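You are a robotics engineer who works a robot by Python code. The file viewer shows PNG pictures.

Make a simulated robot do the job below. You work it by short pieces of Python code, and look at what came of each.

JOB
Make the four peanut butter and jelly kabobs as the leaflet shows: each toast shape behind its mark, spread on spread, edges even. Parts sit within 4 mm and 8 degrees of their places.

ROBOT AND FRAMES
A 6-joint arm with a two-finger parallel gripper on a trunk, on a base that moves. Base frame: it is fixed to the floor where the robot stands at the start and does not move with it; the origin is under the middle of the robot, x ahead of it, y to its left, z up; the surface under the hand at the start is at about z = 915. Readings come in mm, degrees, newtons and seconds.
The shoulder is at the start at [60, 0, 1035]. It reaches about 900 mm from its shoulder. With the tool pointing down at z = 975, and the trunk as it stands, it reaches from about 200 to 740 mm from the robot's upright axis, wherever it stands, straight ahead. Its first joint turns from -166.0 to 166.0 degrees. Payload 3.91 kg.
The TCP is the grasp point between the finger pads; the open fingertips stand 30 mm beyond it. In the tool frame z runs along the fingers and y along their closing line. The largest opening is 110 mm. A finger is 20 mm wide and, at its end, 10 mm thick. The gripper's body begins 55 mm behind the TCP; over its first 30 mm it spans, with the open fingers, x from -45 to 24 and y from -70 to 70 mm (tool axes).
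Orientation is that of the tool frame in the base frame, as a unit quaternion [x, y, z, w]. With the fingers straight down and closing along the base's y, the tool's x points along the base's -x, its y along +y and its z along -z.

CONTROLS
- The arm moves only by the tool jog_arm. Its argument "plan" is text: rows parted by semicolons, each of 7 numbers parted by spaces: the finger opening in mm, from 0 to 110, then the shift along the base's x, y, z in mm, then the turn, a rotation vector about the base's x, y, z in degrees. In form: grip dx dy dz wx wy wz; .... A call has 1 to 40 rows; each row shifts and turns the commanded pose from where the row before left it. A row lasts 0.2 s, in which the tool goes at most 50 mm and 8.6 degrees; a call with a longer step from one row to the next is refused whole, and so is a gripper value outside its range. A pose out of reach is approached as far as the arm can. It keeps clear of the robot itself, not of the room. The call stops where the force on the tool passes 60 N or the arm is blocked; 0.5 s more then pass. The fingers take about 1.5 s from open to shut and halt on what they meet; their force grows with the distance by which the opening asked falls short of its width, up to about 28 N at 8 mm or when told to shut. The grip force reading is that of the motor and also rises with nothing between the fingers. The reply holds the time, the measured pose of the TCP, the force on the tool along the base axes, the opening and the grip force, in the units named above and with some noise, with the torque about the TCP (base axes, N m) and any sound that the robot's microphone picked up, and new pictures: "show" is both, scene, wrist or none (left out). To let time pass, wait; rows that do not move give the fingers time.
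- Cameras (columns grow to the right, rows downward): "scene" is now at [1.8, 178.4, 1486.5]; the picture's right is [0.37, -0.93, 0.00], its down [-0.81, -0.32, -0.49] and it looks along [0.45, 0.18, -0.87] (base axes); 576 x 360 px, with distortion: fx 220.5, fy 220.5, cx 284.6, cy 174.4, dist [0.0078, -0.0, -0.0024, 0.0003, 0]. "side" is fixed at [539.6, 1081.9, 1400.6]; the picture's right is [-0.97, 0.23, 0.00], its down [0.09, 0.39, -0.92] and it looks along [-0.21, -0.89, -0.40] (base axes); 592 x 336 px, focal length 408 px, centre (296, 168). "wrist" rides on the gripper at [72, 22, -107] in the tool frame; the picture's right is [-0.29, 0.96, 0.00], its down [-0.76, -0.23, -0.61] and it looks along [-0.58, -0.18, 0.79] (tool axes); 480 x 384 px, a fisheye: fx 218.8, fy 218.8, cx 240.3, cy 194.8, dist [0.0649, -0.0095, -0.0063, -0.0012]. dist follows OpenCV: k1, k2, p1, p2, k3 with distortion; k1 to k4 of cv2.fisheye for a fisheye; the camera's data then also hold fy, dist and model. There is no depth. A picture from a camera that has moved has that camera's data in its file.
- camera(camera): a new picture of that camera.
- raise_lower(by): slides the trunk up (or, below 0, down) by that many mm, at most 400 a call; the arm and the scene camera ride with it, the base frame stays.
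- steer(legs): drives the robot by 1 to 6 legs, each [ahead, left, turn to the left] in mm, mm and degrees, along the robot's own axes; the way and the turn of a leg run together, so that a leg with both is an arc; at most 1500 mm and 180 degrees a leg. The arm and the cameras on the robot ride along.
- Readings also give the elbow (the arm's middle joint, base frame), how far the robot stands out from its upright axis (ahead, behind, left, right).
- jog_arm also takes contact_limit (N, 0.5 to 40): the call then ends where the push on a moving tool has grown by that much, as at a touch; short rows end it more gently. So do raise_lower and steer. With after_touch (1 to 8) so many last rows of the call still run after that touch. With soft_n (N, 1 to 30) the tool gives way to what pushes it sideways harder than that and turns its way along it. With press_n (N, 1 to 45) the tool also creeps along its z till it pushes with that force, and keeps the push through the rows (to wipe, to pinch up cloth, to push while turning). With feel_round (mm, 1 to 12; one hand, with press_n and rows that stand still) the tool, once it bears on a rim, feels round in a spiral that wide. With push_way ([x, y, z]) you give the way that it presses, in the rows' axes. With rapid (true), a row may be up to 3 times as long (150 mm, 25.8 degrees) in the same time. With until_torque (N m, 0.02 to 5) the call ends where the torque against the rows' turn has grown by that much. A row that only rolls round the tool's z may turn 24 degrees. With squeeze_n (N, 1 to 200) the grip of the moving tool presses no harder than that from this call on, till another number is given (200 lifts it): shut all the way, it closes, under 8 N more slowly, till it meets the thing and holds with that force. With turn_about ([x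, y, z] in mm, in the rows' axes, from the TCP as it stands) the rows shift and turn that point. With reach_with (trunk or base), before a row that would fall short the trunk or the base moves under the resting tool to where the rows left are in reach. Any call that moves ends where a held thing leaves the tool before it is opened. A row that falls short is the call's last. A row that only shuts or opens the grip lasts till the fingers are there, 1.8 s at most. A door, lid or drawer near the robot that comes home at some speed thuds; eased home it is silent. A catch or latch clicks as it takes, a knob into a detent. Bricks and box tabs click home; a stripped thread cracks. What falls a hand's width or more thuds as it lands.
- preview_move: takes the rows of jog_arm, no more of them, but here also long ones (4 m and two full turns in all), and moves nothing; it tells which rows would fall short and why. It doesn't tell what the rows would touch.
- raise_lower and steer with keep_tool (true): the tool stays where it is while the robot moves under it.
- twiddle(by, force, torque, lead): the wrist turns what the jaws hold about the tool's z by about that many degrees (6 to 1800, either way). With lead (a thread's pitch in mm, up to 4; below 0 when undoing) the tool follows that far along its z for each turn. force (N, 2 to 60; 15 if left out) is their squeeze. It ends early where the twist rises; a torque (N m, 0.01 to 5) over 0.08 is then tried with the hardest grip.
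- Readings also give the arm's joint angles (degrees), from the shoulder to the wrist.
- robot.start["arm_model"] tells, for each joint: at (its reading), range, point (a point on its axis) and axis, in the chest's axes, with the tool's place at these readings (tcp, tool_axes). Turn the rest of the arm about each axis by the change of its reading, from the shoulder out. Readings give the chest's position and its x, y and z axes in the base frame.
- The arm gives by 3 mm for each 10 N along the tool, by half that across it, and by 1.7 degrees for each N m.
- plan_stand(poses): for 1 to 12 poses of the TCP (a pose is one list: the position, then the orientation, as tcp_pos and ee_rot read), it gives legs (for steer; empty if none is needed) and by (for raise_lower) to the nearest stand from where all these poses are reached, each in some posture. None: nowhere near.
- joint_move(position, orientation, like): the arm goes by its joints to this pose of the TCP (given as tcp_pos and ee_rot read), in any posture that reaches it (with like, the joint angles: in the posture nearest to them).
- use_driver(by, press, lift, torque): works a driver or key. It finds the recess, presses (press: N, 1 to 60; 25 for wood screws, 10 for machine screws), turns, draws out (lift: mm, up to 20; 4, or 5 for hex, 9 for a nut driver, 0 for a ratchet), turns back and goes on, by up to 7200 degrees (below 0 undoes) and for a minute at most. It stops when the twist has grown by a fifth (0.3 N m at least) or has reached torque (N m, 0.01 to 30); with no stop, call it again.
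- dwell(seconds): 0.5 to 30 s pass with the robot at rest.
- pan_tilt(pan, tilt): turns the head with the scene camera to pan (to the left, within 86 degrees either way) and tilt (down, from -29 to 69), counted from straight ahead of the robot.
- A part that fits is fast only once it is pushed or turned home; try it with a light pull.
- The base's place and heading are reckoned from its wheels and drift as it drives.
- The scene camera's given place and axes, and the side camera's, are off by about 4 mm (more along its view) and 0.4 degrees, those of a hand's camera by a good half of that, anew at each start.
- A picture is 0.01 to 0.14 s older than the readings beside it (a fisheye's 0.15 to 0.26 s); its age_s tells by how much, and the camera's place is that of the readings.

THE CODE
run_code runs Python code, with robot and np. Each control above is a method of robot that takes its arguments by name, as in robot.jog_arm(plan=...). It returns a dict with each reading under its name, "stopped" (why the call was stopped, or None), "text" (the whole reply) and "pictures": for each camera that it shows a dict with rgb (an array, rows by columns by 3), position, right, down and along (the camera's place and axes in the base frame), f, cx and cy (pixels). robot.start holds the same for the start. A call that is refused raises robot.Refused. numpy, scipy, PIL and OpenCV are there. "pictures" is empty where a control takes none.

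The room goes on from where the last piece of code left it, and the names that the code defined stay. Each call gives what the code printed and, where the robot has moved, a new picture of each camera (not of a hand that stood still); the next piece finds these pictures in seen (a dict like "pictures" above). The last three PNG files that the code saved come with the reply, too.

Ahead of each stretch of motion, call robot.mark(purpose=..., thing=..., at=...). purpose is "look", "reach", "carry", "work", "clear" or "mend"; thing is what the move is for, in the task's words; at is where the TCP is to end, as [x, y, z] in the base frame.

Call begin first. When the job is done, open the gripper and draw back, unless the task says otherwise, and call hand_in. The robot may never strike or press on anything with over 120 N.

Request:
begin()

```text
The code runs in /workdir/runs/start0.
clock: 0.0
tcp_pos: [288.9, 273.0, 1241.1]
ee_rot: [-0.001, 1.0, 0.0, 0.0]
ft_force: [-0.4, 0.6, 0.3]
torque: [-0.02, -0.02, 0.01]
finger_gap: 109.8
grip_force: 0.1
joint angles: [-50.0, 8.2, 0.0, 68.7, 0.0, 103.1, 50.0]
elbow: [76.3, 15.3, 1400.8]
trunk travel left (down, up): [-475.0, 115.0]
robot x, y, heading: [-0.5, -0.1, -0.0]
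stands out: [344.0, 296.0, 344.0, 296.0]
chest position: [-0.2, -0.0, 1035.0]
chest axes: [[1.0, 0.0, -0.0001], [0.0, 1.0, -0.0009], [0.0001, 0.0009, 1.0]]
head pan, tilt: [21.4, 60.9]
at 0 s; pictures: scene, wrist, side
```

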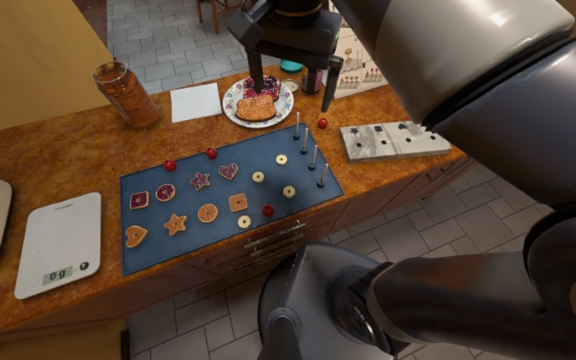

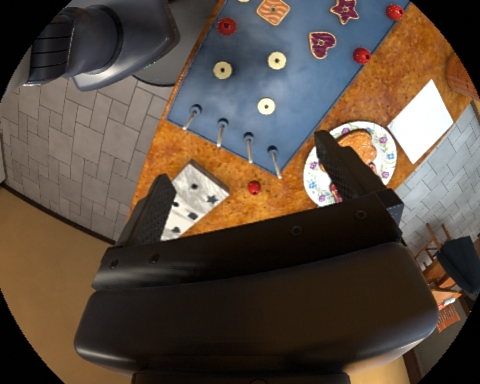

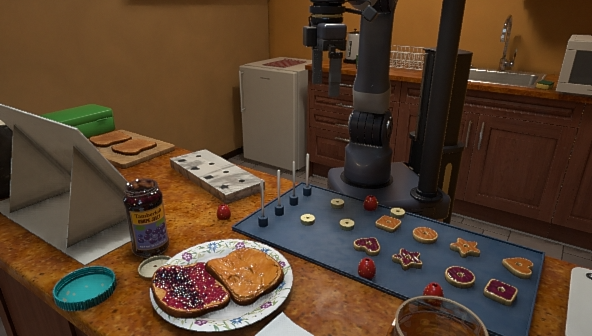

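```python
import cv2, numpy as np
from PIL import Image
print(robot.start.keys())
for k,v in robot.start.items():
    if k not in('pictures',): print(k, v)
for k,p in robot.start['pictures'].items():
    print(k,{a:b for a,b in p.items() if a!='rgb'})
def up(p,name,box=None,s=3):
    im=Image.fromarray(p['rgb'] if isinstance(p,dict) else p)
    if box: im=im.crop(box)
    im=im.resize((int(im.width*s),int(im.height*s)),Image.BICUBIC); im.save(name)
P=robot.start['pictures']
up(P['scene'],'a.png',(100,0,480,290),4)
up(P['side'],'b.png',(0,90,592,336),3)
up(P['wrist'],'c.png',(140,0,440,250),4)
```

```text
dict_keys(['stopped', 'text', 'clock', 'tcp_pos', 'ee_rot', 'ft_force', 'torque', 'finger_gap', 'grip_force', 'joint angles', 'elbow', 'trunk travel left (down, up)', 'robot x, y, heading', 'stands out', 'chest position', 'chest axes', 'head pan, tilt', 'pictures', 'arm_model'])
stopped None
text clock: 0.0
tcp_pos: [288.9, 273.0, 1241.1]
ee_rot: [-0.001, 1.0, 0.0, 0.0]
ft_force: [-0.4, 0.6, 0.3]
torque: [-0.02, -0.02, 0.01]
finger_gap: 109.8
grip_force: 0.1
joint angles: [-50.0, 8.2, 0.0, 68.7, 0.0, 103.1, 50.0]
elbow: [76.3, 15.3, 1400.8]
trunk travel left (down, up): [-475.0, 115.0]
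robot x, y, heading: [-0.5, -0.1, -0.0]
stands out: [344.0, 296.0, 344.0, 296.0]
chest position: [-0.2, -0.0, 1035.0]
chest axes: [[1.0, 0.0, -0.0001], [0.0, 1.0, -0.0009], [0.0001, 0.0009, 1.0]]
head pan, tilt: [21.4, 60.9]
clock 0.0
tcp_pos [288.9, 273.0, 1241.1]
ee_rot [-0.001, 1.0, 0.0, 0.0]
ft_force [-0.4, 0.6, 0.3]
torque [-0.02, -0.02, 0.01]
finger_gap 109.8
grip_force 0.1
joint angles [-50.0, 8.2, 0.0, 68.7, 0.0, 103.1, 50.0]
elbow [76.3, 15.3, 1400.8]
trunk travel left (down, up) [-475.0, 115.0]
robot x, y, heading [-0.5, -0.1, -0.0]
stands out [344.0, 296.0, 344.0, 296.0]
chest position [-0.2, -0.0, 1035.0]
chest axes [[1.0, 0.0, -0.0001], [0.0, 1.0, -0.0009], [0.0001, 0.0009, 1.0]]
head pan, tilt [21.4, 60.9]
arm_model {'at': [-49.95, 8.17, 0.0, 68.7, 0.0, 103.13, 49.96], 'range': [[-164.0, 164.0], [-84.0, 118.0], [0.0, 0.0], [2.0, 152.0], [-164.0, 164.0], [-115.0, 115.0], [-172.0, 172.0]], 'point': [[59.9, -0.8, -165.5], [59.9, -1.0, 0.2], [69.9, 10.8, 108.3], [74.0, 15.6, 364.8], [145.8, 101.0, 360.0], [289.0, 271.3, 412.1], [289.0, 271.3, 342.1]], 'axis': [[0.0001, 0.0009, -1.0], [-0.7655, 0.6434, 0.0005], [0.0, 0.0, 0.0], [-0.7655, 0.6434, 0.0005], [0.6266, 0.7453, 0.2279], [-0.7655, 0.6434, 0.0005], [0.0001, 0.0009, -1.0]], 'slides': [False, False, False, False, False, False, False], 'tcp': [289.0, 271.4, 207.1], 'tool_axes': [[-1.0, 0.0001, -0.0001], [0.0001, 1.0, 0.0009], [0.0001, 0.0009, -1.0]]}
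scene {'position': array([   1.8,  178.4, 1486.5]), 'right': array([ 3.657e-01, -9.307e-01,  8.000e-04]), 'down': array([-0.8135, -0.32  , -0.4856]), 'along': array([ 0.4522,  0.1769, -0.8742]), 'f': 220.5, 'cx': 284.6, 'cy': 174.4, 'fy': 220.5, 'dist': array([ 0.0078, -0.    , -0.0024,  0.0003,  0.    ]), 'model': 'radial', 'age_s': 0.045}
wrist {'position': array([ 218. ,  295.2, 1348. ]), 'right': array([ 0.2906,  0.9568, -0.0013]), 'down': array([ 0.7592, -0.2297,  0.609 ]), 'along': array([ 0.5824, -0.1779, -0.7931]), 'f': 218.8, 'cx': 240.3, 'cy': 194.8, 'fy': 218.8, 'dist': array([ 0.0649, -0.0095, -0.0063, -0.0012]), 'model': 'fisheye', 'age_s': 0.188}
side {'position': array([ 539.6, 1081.9, 1400.6]), 'right': array([-0.9728,  0.2316,  0.    ]), 'down': array([ 0.0919,  0.3858, -0.918 ]), 'along': array([-0.2126, -0.893 , -0.3966]), 'f': 407.6, 'cx': 296.0, 'cy': 168.0, 'age_s': 0.041}
at 0 s; pictures: a.png, b.png, c.png
```

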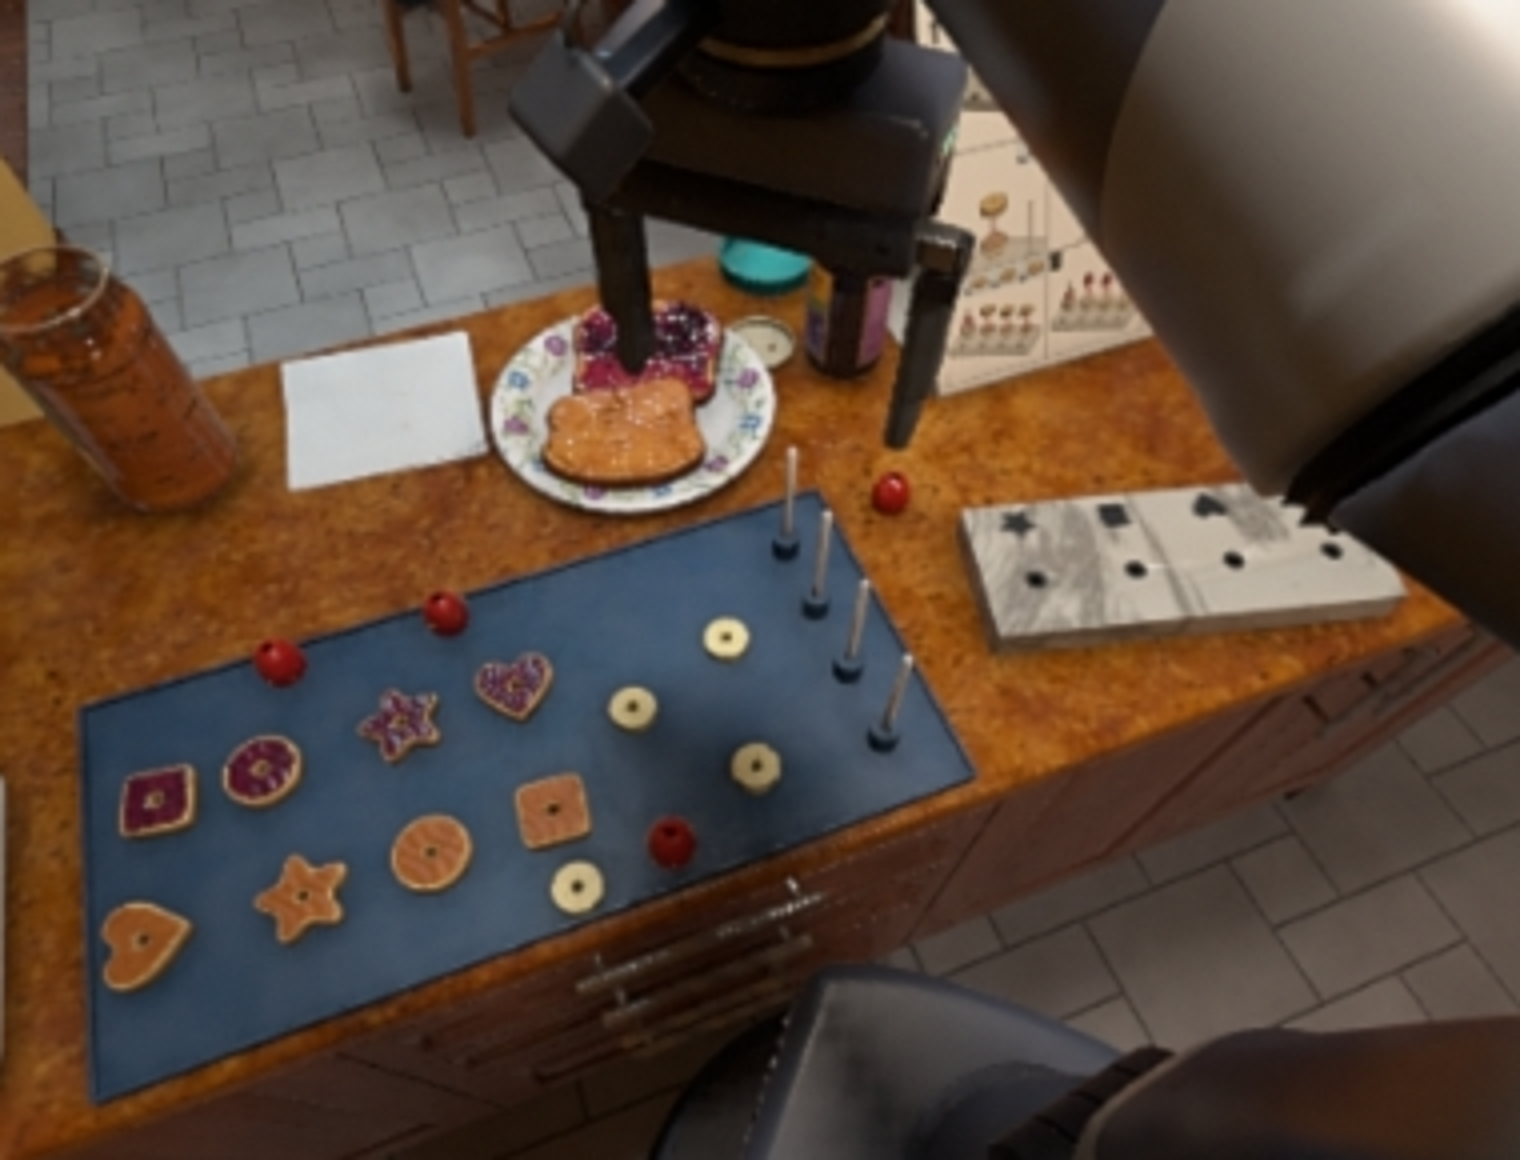

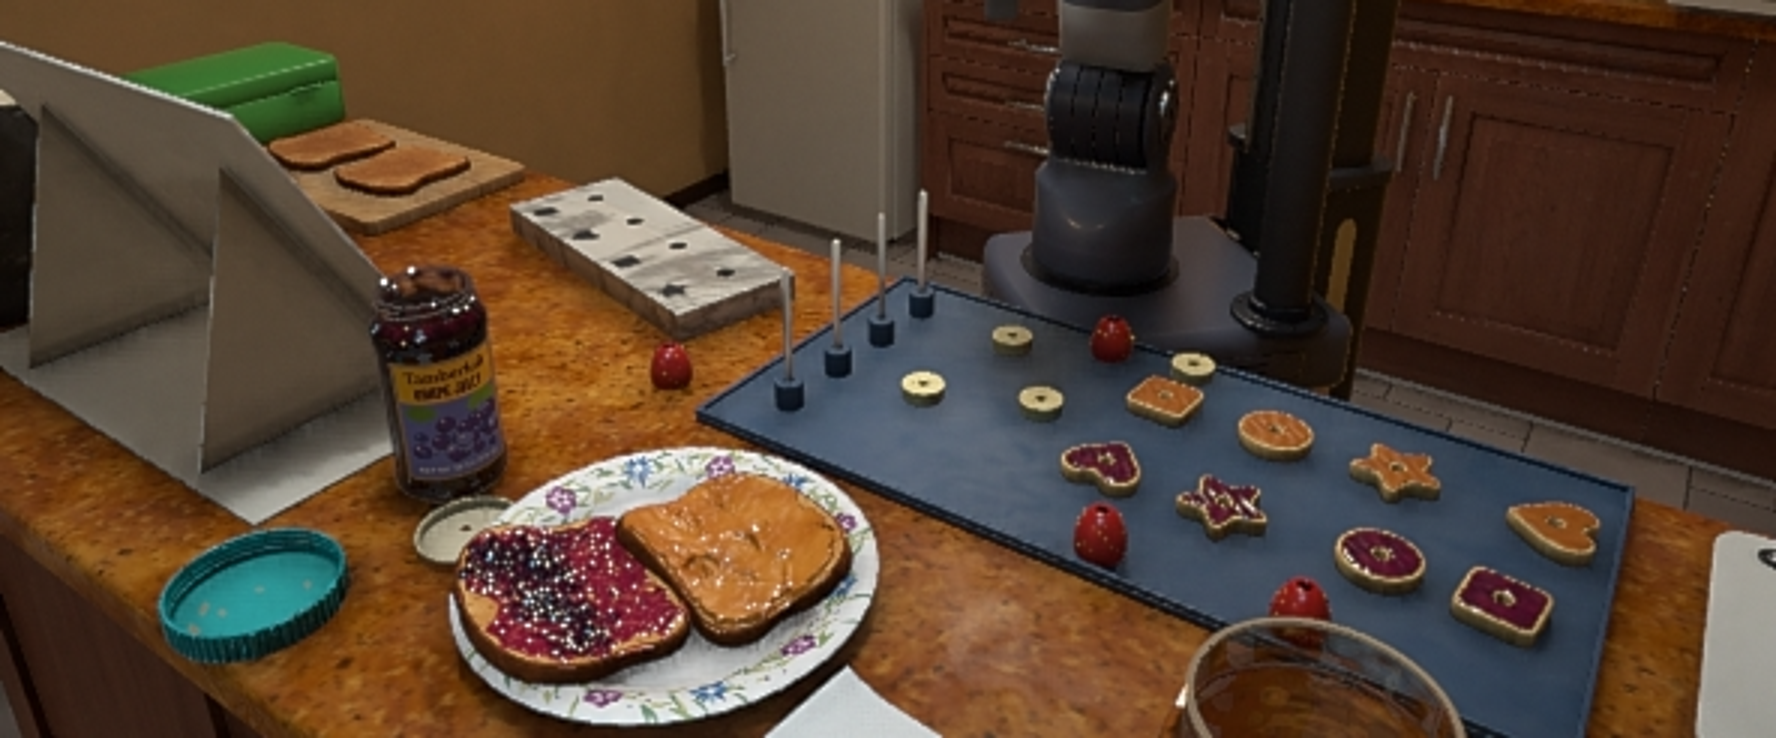

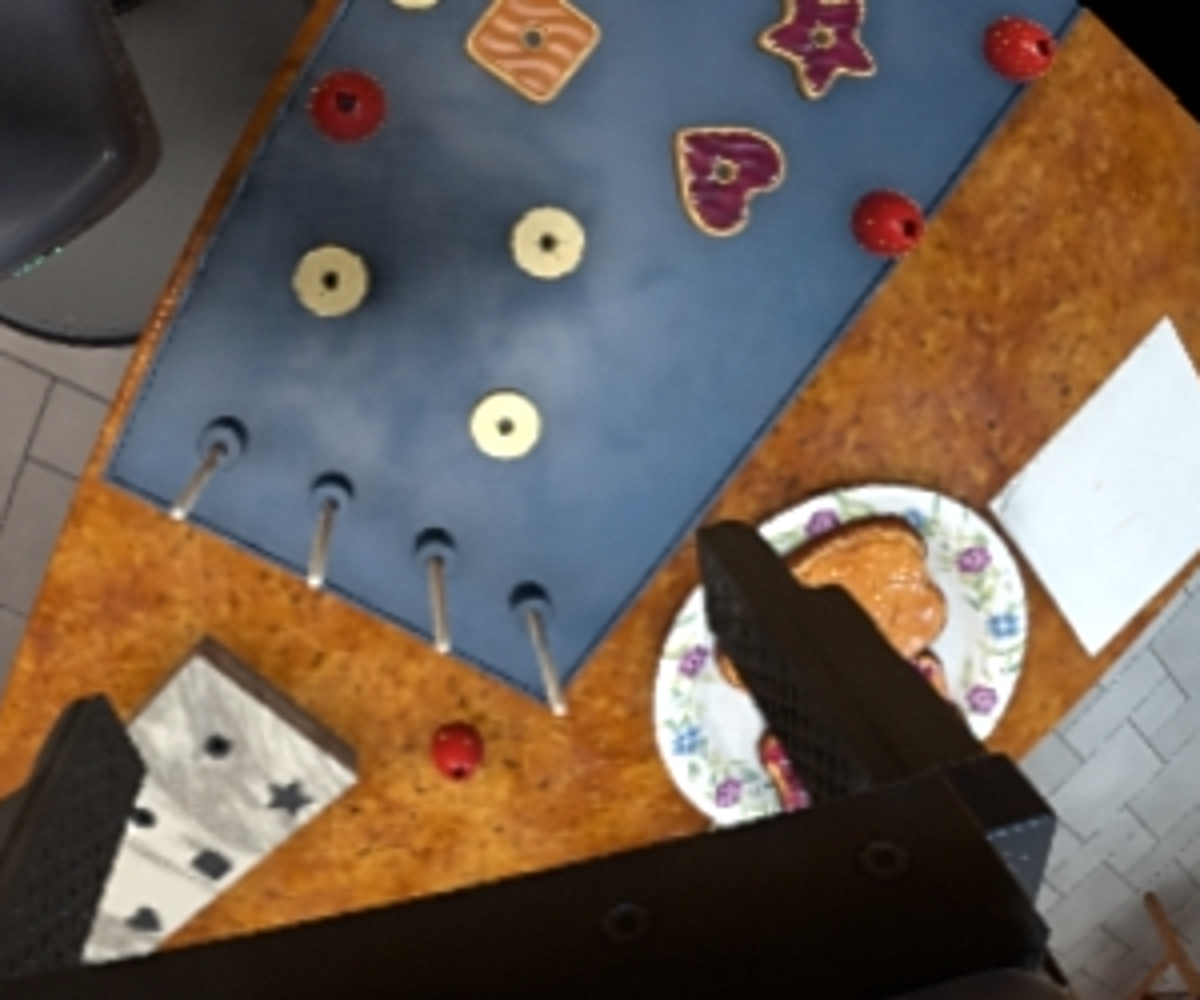

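```python
from scipy.spatial.transform import Rotation as Rot
def camR(p): return np.array([p['right'],p['down'],p['along']],float)  # rows
def Kof(p): return np.array([[p['f'],0,p['cx']],[0,p.get('fy',p['f']),p['cy']],[0,0,1.]])
def proj(p,X):
    X=np.atleast_2d(np.array(X,float)); c=(X-p['position'])@camR(p).T
    m=p.get('model')
    if m=='fisheye':
        r=np.hypot(c[:,0],c[:,1]); th=np.arctan2(r,c[:,2]); k=p['dist']
        td=th*(1+k[0]*th**2+k[1]*th**4+k[2]*th**6+k[3]*th**8)
        s=td/np.maximum(r,1e-9); x=c[:,0]*s; y=c[:,1]*s
    else:
        x=c[:,0]/c[:,2]; y=c[:,1]/c[:,2]
        if m=='radial':
            k1,k2,p1,p2,k3=p['dist']; r2=x*x+y*y; d=1+k1*r2+k2*r2**2+k3*r2**3
            x,y=x*d+2*p1*x*y+p2*(r2+2*x*x), y*d+p1*(r2+2*y*y)+2*p2*x*y
    return np.stack([p['f']*x+p['cx'],p.get('fy',p['f'])*y+p['cy']],1)
def ray(p,uv):
    uv=np.atleast_2d(np.array(uv,float)); m=p.get('model')
    x=(uv[:,0]-p['cx'])/p['f']; y=(uv[:,1]-p['cy'])/p.get('fy',p['f'])
    if m=='fisheye':
        td=np.hypot(x,y); th=td.copy(); k=p['dist']
        for i in range(20):
            f=th*(1+k[0]*th**2+k[1]*th**4+k[2]*th**6+k[3]*th**8)-td
            df=1+3*k[0]*th**2+5*k[1]*th**4+7*k[2]*th**6+9*k[3]*th**8
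            th-=f/df
        s=np.sin(th)/np.maximum(td,1e-9); c=np.stack([x*s,y*s,np.cos(th)],1)
    else:
        if m=='radial':
            q=cv2.undistortPoints(uv.reshape(-1,1,2),Kof(p),np.array(p['dist'],float)).reshape(-1,2); x,y=q[:,0],q[:,1]
        c=np.stack([x,y,np.ones_like(x)],1); c/=np.linalg.norm(c,axis=1)[:,None]
    return c@camR(p)
def onz(p,uv,z):
    d=ray(p,uv); t=(z-p['position'][2])/d[:,2]; return p['position']+d*t[:,None]
def tri(obs):
    A=np.zeros((3,3));b=np.zeros(3);L=[]
    for p,uv in obs:
        d=ray(p,uv)[0]; M=np.eye(3)-np.outer(d,d); A+=M; b+=M@p['position']; L.append((M,p['position']))
    X=np.linalg.solve(A,b); return X,[round(float(np.linalg.norm(M@(X-o))),1) for M,o in L]
np.set_printoptions(precision=1,suppress=True,linewidth=150)
S,W,D=P['scene'],P['wrist'],P['side']
sc=lambda u,v:(100+(u+.5)/4-.5,(v+.5)/4-.5)
sd=lambda u,v:((u+.5)/3-.5,90+(v+.5)/3-.5)
wr=lambda u,v:(140+(u+.5)/4-.5,(v+.5)/4-.5)
pts={'ban1':(sc(726,637),sd(923,382),wr(505,427)),'ban2':(sc(632,707),sd(1040,397),wr(548,243)),'ban3':(sc(756,766),sd(1011,334),wr(330,280)),
'ban4':(sc(577,887),sd(1193,362),None),'pbsq':(sc(553,809),sd(1165,394),wr(533,38)),'jheart':(sc(513,685),sd(1102,463),wr(724,171)),
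'tip1':(sc(792,449),sd(786,269),wr(560,712)),'tip2':(sc(827,512),sd(836,241),wr(443,651)),'tip3':(sc(865,581),sd(882,214),wr(315,586)),'tip4':(sc(908,655),sd(923,191),wr(177,517)),
'hole1':(sc(1036,579),sd(726,272),wr(217,746)),'hole2':(sc(1135,569),sd(678,245),wr(143,817)),'hole3':(sc(1234,560),sd(634,221),None),'hole4':(sc(1331,551),sd(595,198),None),
'starmark':(sc(1018,523),sd(675,291),wr(289,797)),'corner':(sc(818,491),sd(698,411),wr(556,699)),
'str1':(sc(893,482),sd(672,346),wr(461,772)),'str2':(sc(671,833),sd(1112,318),wr(346,102)),'str3':(sc(440,599),sd(1101,508),wr(914,227)),'str4':(sc(270,651),sd(1300,581),wr(1044,46))}
for k,(a,b,c) in pts.items():
    o=[(S,a),(D,b)]+([(W,c)] if c else [])
    print(k,*tri(o))
print(onz(S,[sc(940,395),sc(1160,335)],915), onz(D,[sd(252,525),sd(0,368),sd(390,455)],915))
```

```text
ban1 [331.4 314.1 938.4] [4.1, 1.1, 4.8]
ban2 [253.4 354.  937.3] [4.6, 0.7, 5.2]
ban3 [242.8 256.8 937.8] [3.7, 0.6, 4.3]
ban4 [120.9 335.3 938.5] [0.9, 0.9]
pbsq [163.6 370.9 936.8] [4.1, 1.7, 5.5]
jheart [239.2 440.7 934.3] [5.8, 0.7, 5.5]
tip1 [ 429.4  304.3 1037.9] [3.4, 1.3, 3.9]
tip2 [ 385.9  264.2 1038.1] [3.1, 1.4, 3.9]
tip3 [ 341.9  224.6 1039.4] [2.7, 1.3, 3.9]
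tip4 [ 298.7  184.7 1039.7] [2.2, 1.6, 3.7]
hole1 [454.7 116.3 952.3] [1.5, 0.9, 2.1]
hole2 [490.2  49.7 952.4] [1.1, 0.7, 1.6]
hole3 [527.  -17.6 951.7] [0.1, 0.1]
hole4 [561.9 -84.7 952.4] [0.3, 0.3]
starmark [501.1 141.6 952. ] [1.7, 1.7, 1.9]
corner [496.7 302.4 928.8] [1.2, 0.6, 1.6]
str1 [509.7 242.7 952.9] [3.0, 0.4, 3.1]
str2 [171.4 287.6 958.3] [3.7, 1.4, 4.9]
str3 [273.9 516.8 957.1] [3.3, 0.3, 3.4]
str4 [191.8 604.6 956. ] [4.2, 0.6, 3.9]
[[659.7 240.1 915. ]
 [813.7  65.9 915. ]] [[ 789.4  353.   915. ]
 [1033.2   84.8  915. ]
 [ 713.3  288.3  915. ]]
at 0 s; pictures: none, as the robot has not moved
```

```python
def onplane(p,uv,o,n):
    d=ray(p,uv); t=((np.array(o)-p['position'])@n)/(d@n); return p['position']+d*t[:,None]
bl=onz(S,[sc(940,395)],921)[0]; b2=onz(S,[sc(1160,335)],921)[0]
bk=onz(D,[sd(252,525),sd(0,368)],921)
print(bl,b2,bk)
e=(bk[1]-bk[0]); e/=np.linalg.norm(e); print(e*100)
top=onplane(D,[sd(233,115)],bl,e)[0]; print('top',top, np.linalg.norm(top-bl))
upv=(top-bl)/np.linalg.norm(top-bl); nL=np.cross(e,upv); print(nL*100)
print(onplane(D,[sd(0,42)],bl,nL))
print(onplane(S,[sc(1048,200),sc(1050,350),sc(960,112),sc(1000,262)],bl,nL))
def avg(cam,n=8):
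    ps=[robot.camera(camera=cam)['pictures'][cam] for i in range(n)]
    p=dict(ps[-1]); p['rgb']=np.mean([q['rgb'].astype(float) for q in ps],0).round().astype(np.uint8); p['all']=[q['rgb'] for q in ps]
    p['position']=np.mean([q['position'] for q in ps],0)
    for k in('right','down','along'): p[k]=np.mean([q[k] for q in ps],0)
    return p
S0=avg('scene',6);W0=avg('wrist',6);D0=avg('side',6)
print(np.std(np.array(S0['all']).astype(float),0).mean(),np.std(np.array(W0['all']).astype(float),0).mean(),np.std(np.array(D0['all']).astype(float),0).mean())
up(S0,'a.png',(320,0,410,110),10)
up(S0,'b.png',(110,130,350,280),6)
r=robot.camera(camera='side'); print(r['text'])
```

```text
[652.7 239.4 921. ] [805.1  67.1 921. ] [[ 786.3  362.   921. ]
 [1027.1   97.1  921. ]]
[ 67.3 -74.    0. ]
top [ 753.3  330.9 1182.4] 294.65670547867677
[-65.6 -59.7  46.1]
[[ 956.9  106.5 1181.8]]
[[ 769.7  203.3 1040.6]
 [ 732.9  159.8  932. ]
 [ 741.1  286.3 1107.3]
 [ 726.6  224.8 1007.1]]
0.6629954993685844 2.5120473692339518 0.662308238638191
taken
at 0 s; pictures: a.png, b.png
```

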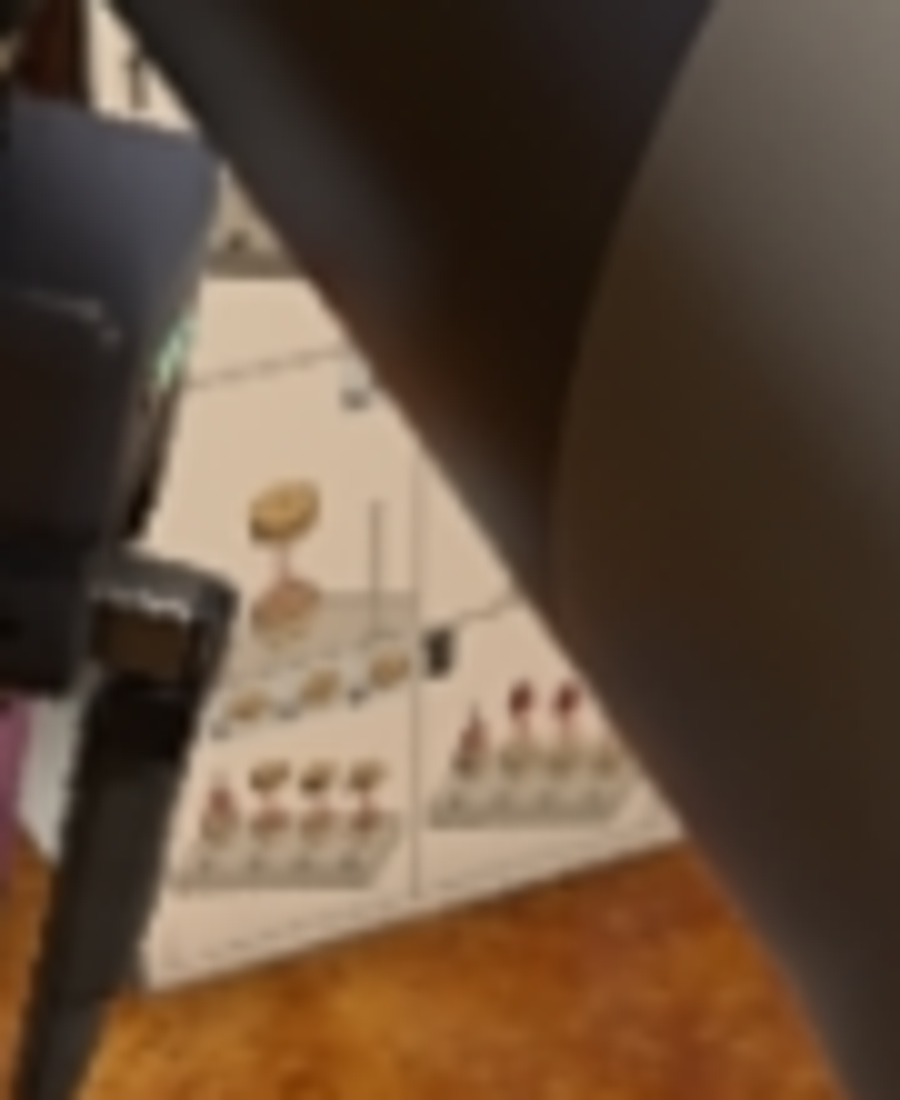

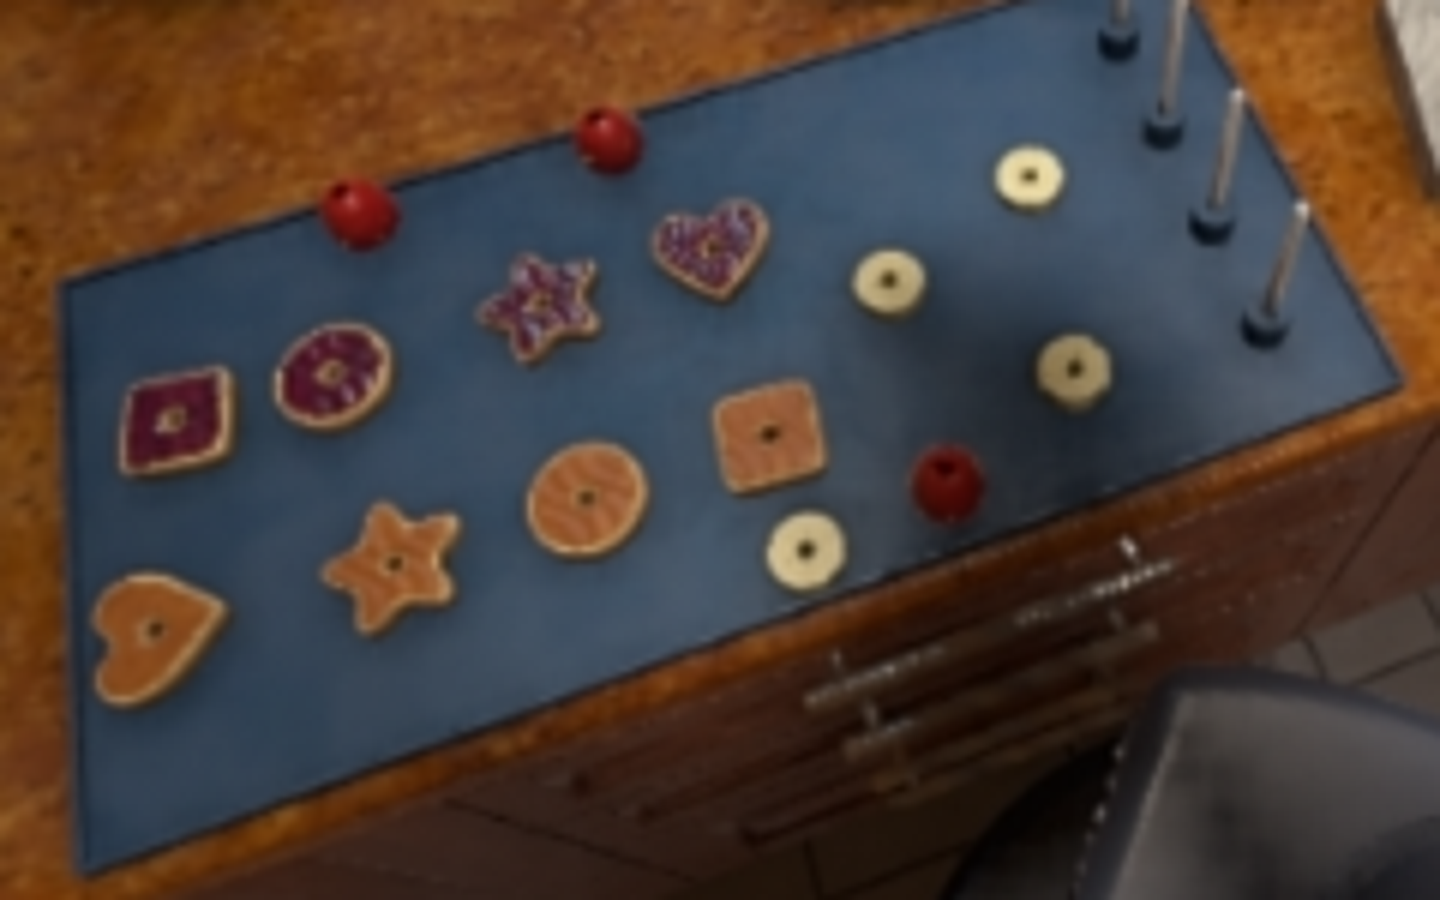

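```python
import json,time
def Rq(q): return Rot.from_quat(q)
st={'pos':np.array(robot.start['tcp_pos'],float),'rot':Rq(robot.start['ee_rot']),'grip':110,'r':robot.start}
R0=st['rot'].as_matrix()
camT=R0.T@(W0['position']-st['pos']); camRT=camR(W0)@R0
print(camT,camRT*100)
def wcam(pos,R):
    Rm=R.as_matrix(); A=camRT@Rm.T
    return dict(position=pos+Rm@camT,right=A[0],down=A[1],along=A[2],f=W0['f'],fy=W0['fy'],cx=W0['cx'],cy=W0['cy'],dist=W0['dist'],model='fisheye')
DOWN=Rot.from_quat([0,1,0,0])
def ori(yaw=0,tilt=0,roll=0):
    # heading yaw (deg), tool leaning forward (away from camera side) by tilt, roll about tool z
    return Rot.from_euler('z',yaw,degrees=True)*Rot.from_euler('y',-tilt,degrees=True)*DOWN*Rot.from_euler('z',roll,degrees=True)
mask=np.zeros((384,480),np.uint8)
cv2.fillPoly(mask,[np.array([(0,384),(0,330),(92,275),(105,245),(158,173),(172,174),(178,195),(163,238),(340,202),(314,140),(316,129),(330,131),(385,188),(404,200),(440,300),(480,384)])],1)
yy,xx=np.mgrid[:384,:480]; mask[np.hypot(xx-240,yy-195)>262]=1
G=np.array([bl+e*a+upv*b for a in np.linspace(5,345,18) for b in np.linspace(5,290,15)])
res=[]
for dist in (250,280,310):
  for sh in (-60,0,60):
   for hv in (-40,0,40):
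    for yaw in (30,40,50,60,70):
      for tilt in (35,40,45,50,55,60):
        R=ori(yaw,tilt); c=bl+e*(172+sh)+upv*(147+hv)+nL*dist; pos=c-R.apply(camT)
        uv=proj(wcam(pos,R),G); ok=(uv[:,0]>0)&(uv[:,0]<479)&(uv[:,1]>0)&(uv[:,1]<383)
        u=np.clip(uv,0,[479,383]).astype(int); ok&=mask[u[:,1],u[:,0]]==0
        res.append((round(ok.mean(),3),dist,sh,hv,yaw,tilt,pos.round()))
for dd in (250,280,310):
    for r_ in sorted([x for x in res if x[1]==dd],key=lambda x:-x[0])[:5]: print(r_)
```

```text
[  70.9   22.3 -106.9] [[-29.3  95.6   0.1]
 [-75.9 -23.1 -60.9]
 [-58.2 -17.9  79.3]]
(np.float64(0.911), 250, 0, 40, 70, 40, array([ 731.,  129., 1166.]))
(np.float64(0.904), 250, 60, -40, 70, 55, array([ 746.,   65., 1128.]))
(np.float64(0.904), 250, 60, 0, 70, 50, array([ 759.,   76., 1152.]))
(np.float64(0.9), 250, -60, 40, 60, 40, array([ 709.,  161., 1166.]))
(np.float64(0.896), 250, 0, 0, 70, 50, array([ 719.,  121., 1152.]))
(np.float64(0.956), 280, 60, 0, 70, 50, array([ 740.,   58., 1166.]))
(np.float64(0.952), 280, 0, 40, 70, 40, array([ 712.,  111., 1180.]))
(np.float64(0.948), 280, -60, 40, 60, 40, array([ 689.,  143., 1180.]))
(np.float64(0.944), 280, 0, 0, 70, 50, array([ 699.,  103., 1166.]))
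(np.float64(0.941), 280, 0, 40, 70, 45, array([ 712.,  114., 1191.]))
(np.float64(0.978), 310, 0, 40, 70, 45, array([ 693.,   96., 1204.]))
(np.float64(0.978), 310, 60, 40, 70, 45, array([ 733.,   51., 1204.]))
(np.float64(0.967), 310, -60, 40, 60, 45, array([ 671.,  127., 1204.]))
(np.float64(0.967), 310, 0, 40, 60, 45, array([ 711.,   83., 1204.]))
(np.float64(0.959), 310, -60, 40, 70, 40, array([ 651.,  137., 1194.]))
at 0 s; pictures: none, as the robot has not moved
```

```python
from scipy.spatial.transform import Slerp
from scipy.interpolate import PchipInterpolator
log=[]
def upd(r):
    st['r']=r; st['mpos']=np.array(r['tcp_pos'],float); st['mrot']=Rq(r['ee_rot']); log.append(r)
upd(robot.start)
def rows_from(poses,p0=None,R0_=None):
    p=st['pos'] if p0 is None else p0; R=st['rot'] if R0_ is None else R0_; out=[]
    for (q,Q,g) in poses:
        d=np.array(q)-p; w=(Q*R.inv()).as_rotvec(degrees=True)
        out.append('%.1f %.2f %.2f %.2f %.3f %.3f %.3f'%(g,*d,*w)); p=np.array(q,float);R=Q
    return '; '.join(out)
def path(way,vmax=42,wmax=7.5,blend=25,p0=None,R0_=None,g0=None,ease=True):
    # way: list of (pos,rot,grip); corners are rounded; returns list of poses, one per row
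    Pp=[st['pos'] if p0 is None else np.array(p0,float)]+[np.array(w[0],float) for w in way]
    Rr=[st['rot'] if R0_ is None else R0_]+[w[1] for w in way]; Gg=[st['grip'] if g0 is None else g0]+[w[2] for w in way]
    T=[0]
    for i in range(len(way)):
        T.append(T[-1]+max(np.linalg.norm(Pp[i+1]-Pp[i])/vmax,np.degrees((Rr[i+1]*Rr[i].inv()).magnitude())/wmax,1e-3))
    T=np.array(T); Pp=np.array(Pp); sl=Slerp(T,Rot.concatenate(Rr))
    def pos(t):
        h=min(blend/vmax,t,T[-1]-t); ts=np.linspace(t-h,t+h,9)
        return np.array([np.interp(ts,T,Pp[:,k]).mean() for k in range(3)])
    if ease:
        n=int(np.ceil(T[-1]+1.5)); v=np.ones(n); 
        if n>=2: v[0]=.5; v[-1]=.35
        if n>=4: v[-2]=.7
        ts=np.cumsum(v)/v.sum()*T[-1]
    else:
        n=max(1,int(np.ceil(T[-1]-1e-6))); ts=np.arange(1,n+1)/n*T[-1]
    ts[-1]=T[-1]
    return [(pos(t),sl(t),float(np.interp(t,T,Gg))) for t in ts]
def brief(r):
    print('t',r['clock'],'pos',r['tcp_pos'],'F',r['ft_force'],'T',r['torque'],'gap',r['finger_gap'],'gf',r['grip_force'],'stop',r['stopped'],'J',r['joint angles'])
    known=('clock','tcp_pos','ee_rot','ft_force','torque','finger_gap','grip_force','joint angles','elbow','trunk','robot x','stands','chest','head pan')
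    for l in r['text'].split('\n'):
        if not l.startswith(known): print('  |',l)
def run(poses,quiet=False,**kw):
    r=None
    for i in range(0,len(poses),40):
        ch=poses[i:i+40]; r=robot.jog_arm(plan=rows_from(ch),**kw); upd(r); st['grip']=ch[-1][2]
        if r['stopped']:
            st['pos']=st['mpos'].copy(); st['rot']=st['mrot']; break
        st['pos']=np.array(ch[-1][0],float); st['rot']=ch[-1][1]
    if not quiet:
        brief(r); print('  err',st['mpos']-st['pos'],(st['mrot']*st['rot'].inv()).as_rotvec(degrees=True))
    return r
def preview(poses,**kw):
    r=robot.preview_move(plan=rows_from(poses,**kw)); print(r['text']); return r
tgt=np.array([705,110,1182.]); pp=path([(tgt,ori(65,44),110)])
print(len(pp)); r=preview(pp)
```

```text
13
every row is in reach
at 0 s; pictures: scene, wrist, side
```

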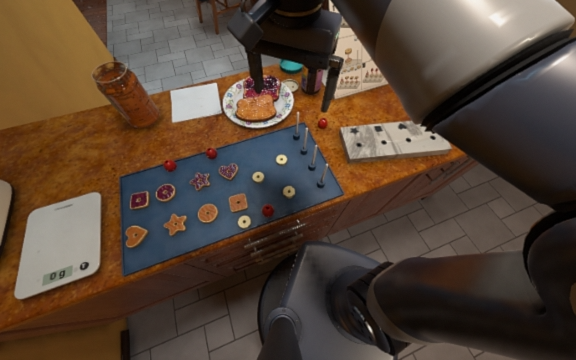

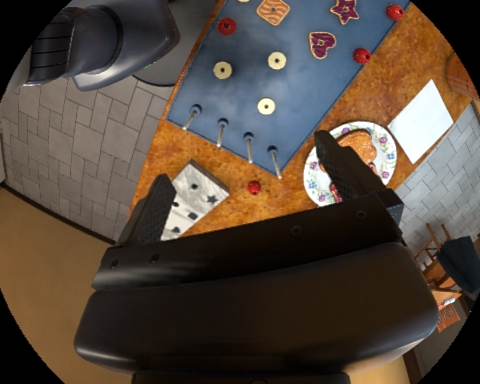

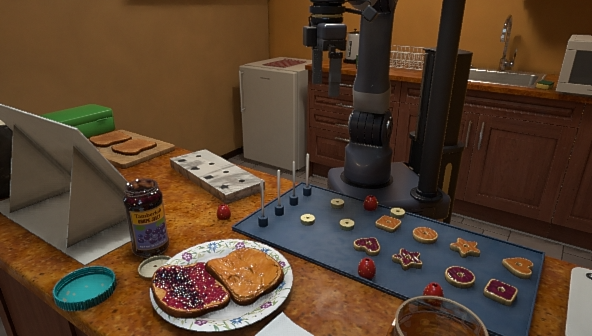

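```python
robot.mark(purpose='look',thing='leaflet',at=tgt.tolist())
run(pp)
W1=avg('wrist',8); S1=avg('scene',4); D1=avg('side',4)
def rect(p,o,ex,ey,w,h,s,interp=cv2.INTER_CUBIC):
    # picture of the plane: o is top-left, ex to the right, ey downward; s px per mm
    a,b=np.meshgrid((np.arange(int(w*s))+.5)/s,(np.arange(int(h*s))+.5)/s)
    X=np.array(o)+a[...,None]*np.array(ex)+b[...,None]*np.array(ey)
    uv=proj(p,X.reshape(-1,3)).reshape(*a.shape,2).astype(np.float32)
    return cv2.remap(p['rgb'],uv[...,0],uv[...,1],interp)
im=rect(W1,bl+upv*315-e*20,e,-upv,400,340,3.5,cv2.INTER_LANCZOS4); Image.fromarray(im).save('a.png')
```

```text
t 3.7 pos [703.2, 110.8, 1184.1] F [-0.3, 0.5, 0.3] T [-0.03, -0.01, -0.01] gap 109.8 gf 0.0 stop None J [2.0, 47.3, 0.0, 33.0, 40.4, 81.7, -66.3]
  | joints allow a turn about the tool's z of: [230.0, -100.0]
  err [-1.8  0.8  2.1] [ 0.   0.2 -0.1]
at 4 s; pictures: scene, wrist, side, a.png
```

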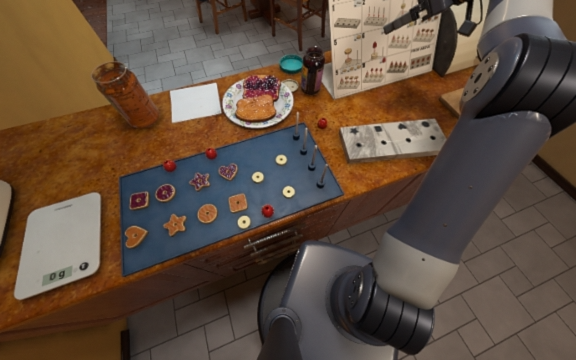

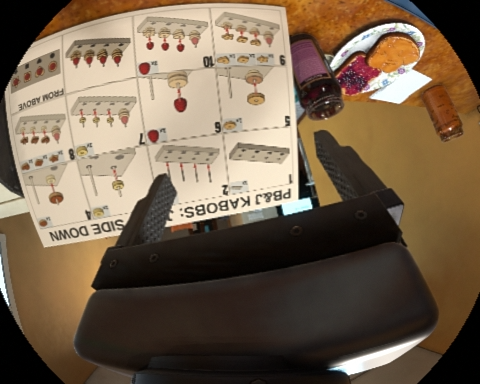

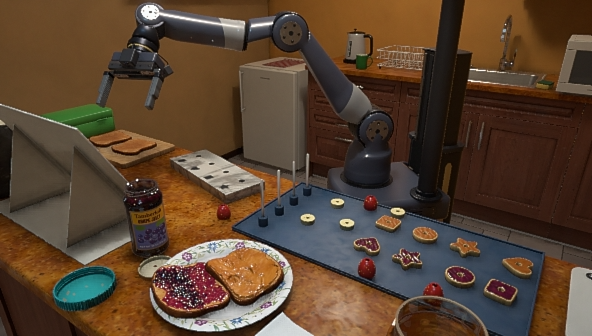

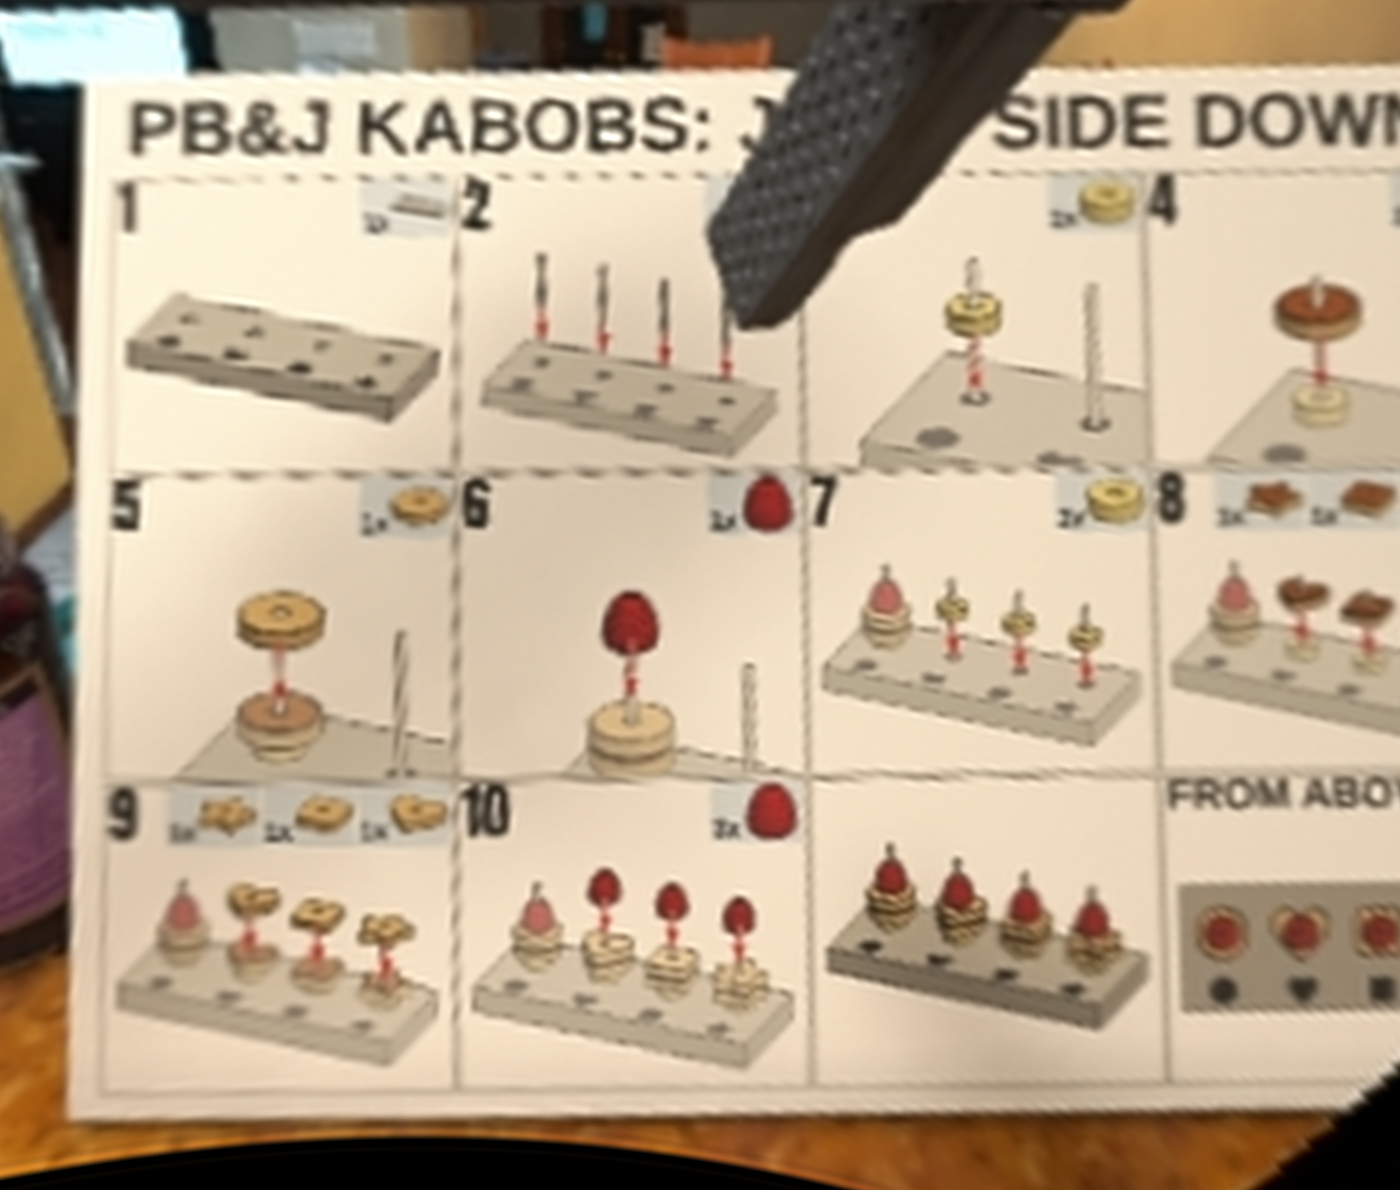

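```python
im=rect(W1,bl+upv*300+e*200,e,-upv,240,310,4.5,cv2.INTER_LANCZOS4); Image.fromarray(im).save('a.png')
im=rect(W1,bl+upv*95+e*300,e,-upv,130,100,10,cv2.INTER_LANCZOS4); Image.fromarray(im).save('b.png')
im=rect(S1,[640,200,952],[0,-1,0],[-1,0,0],360,270,4,cv2.INTER_LANCZOS4); Image.fromarray(im).save('c.png')
```

```text
at 4 s; pictures: a.png, b.png, c.png
```

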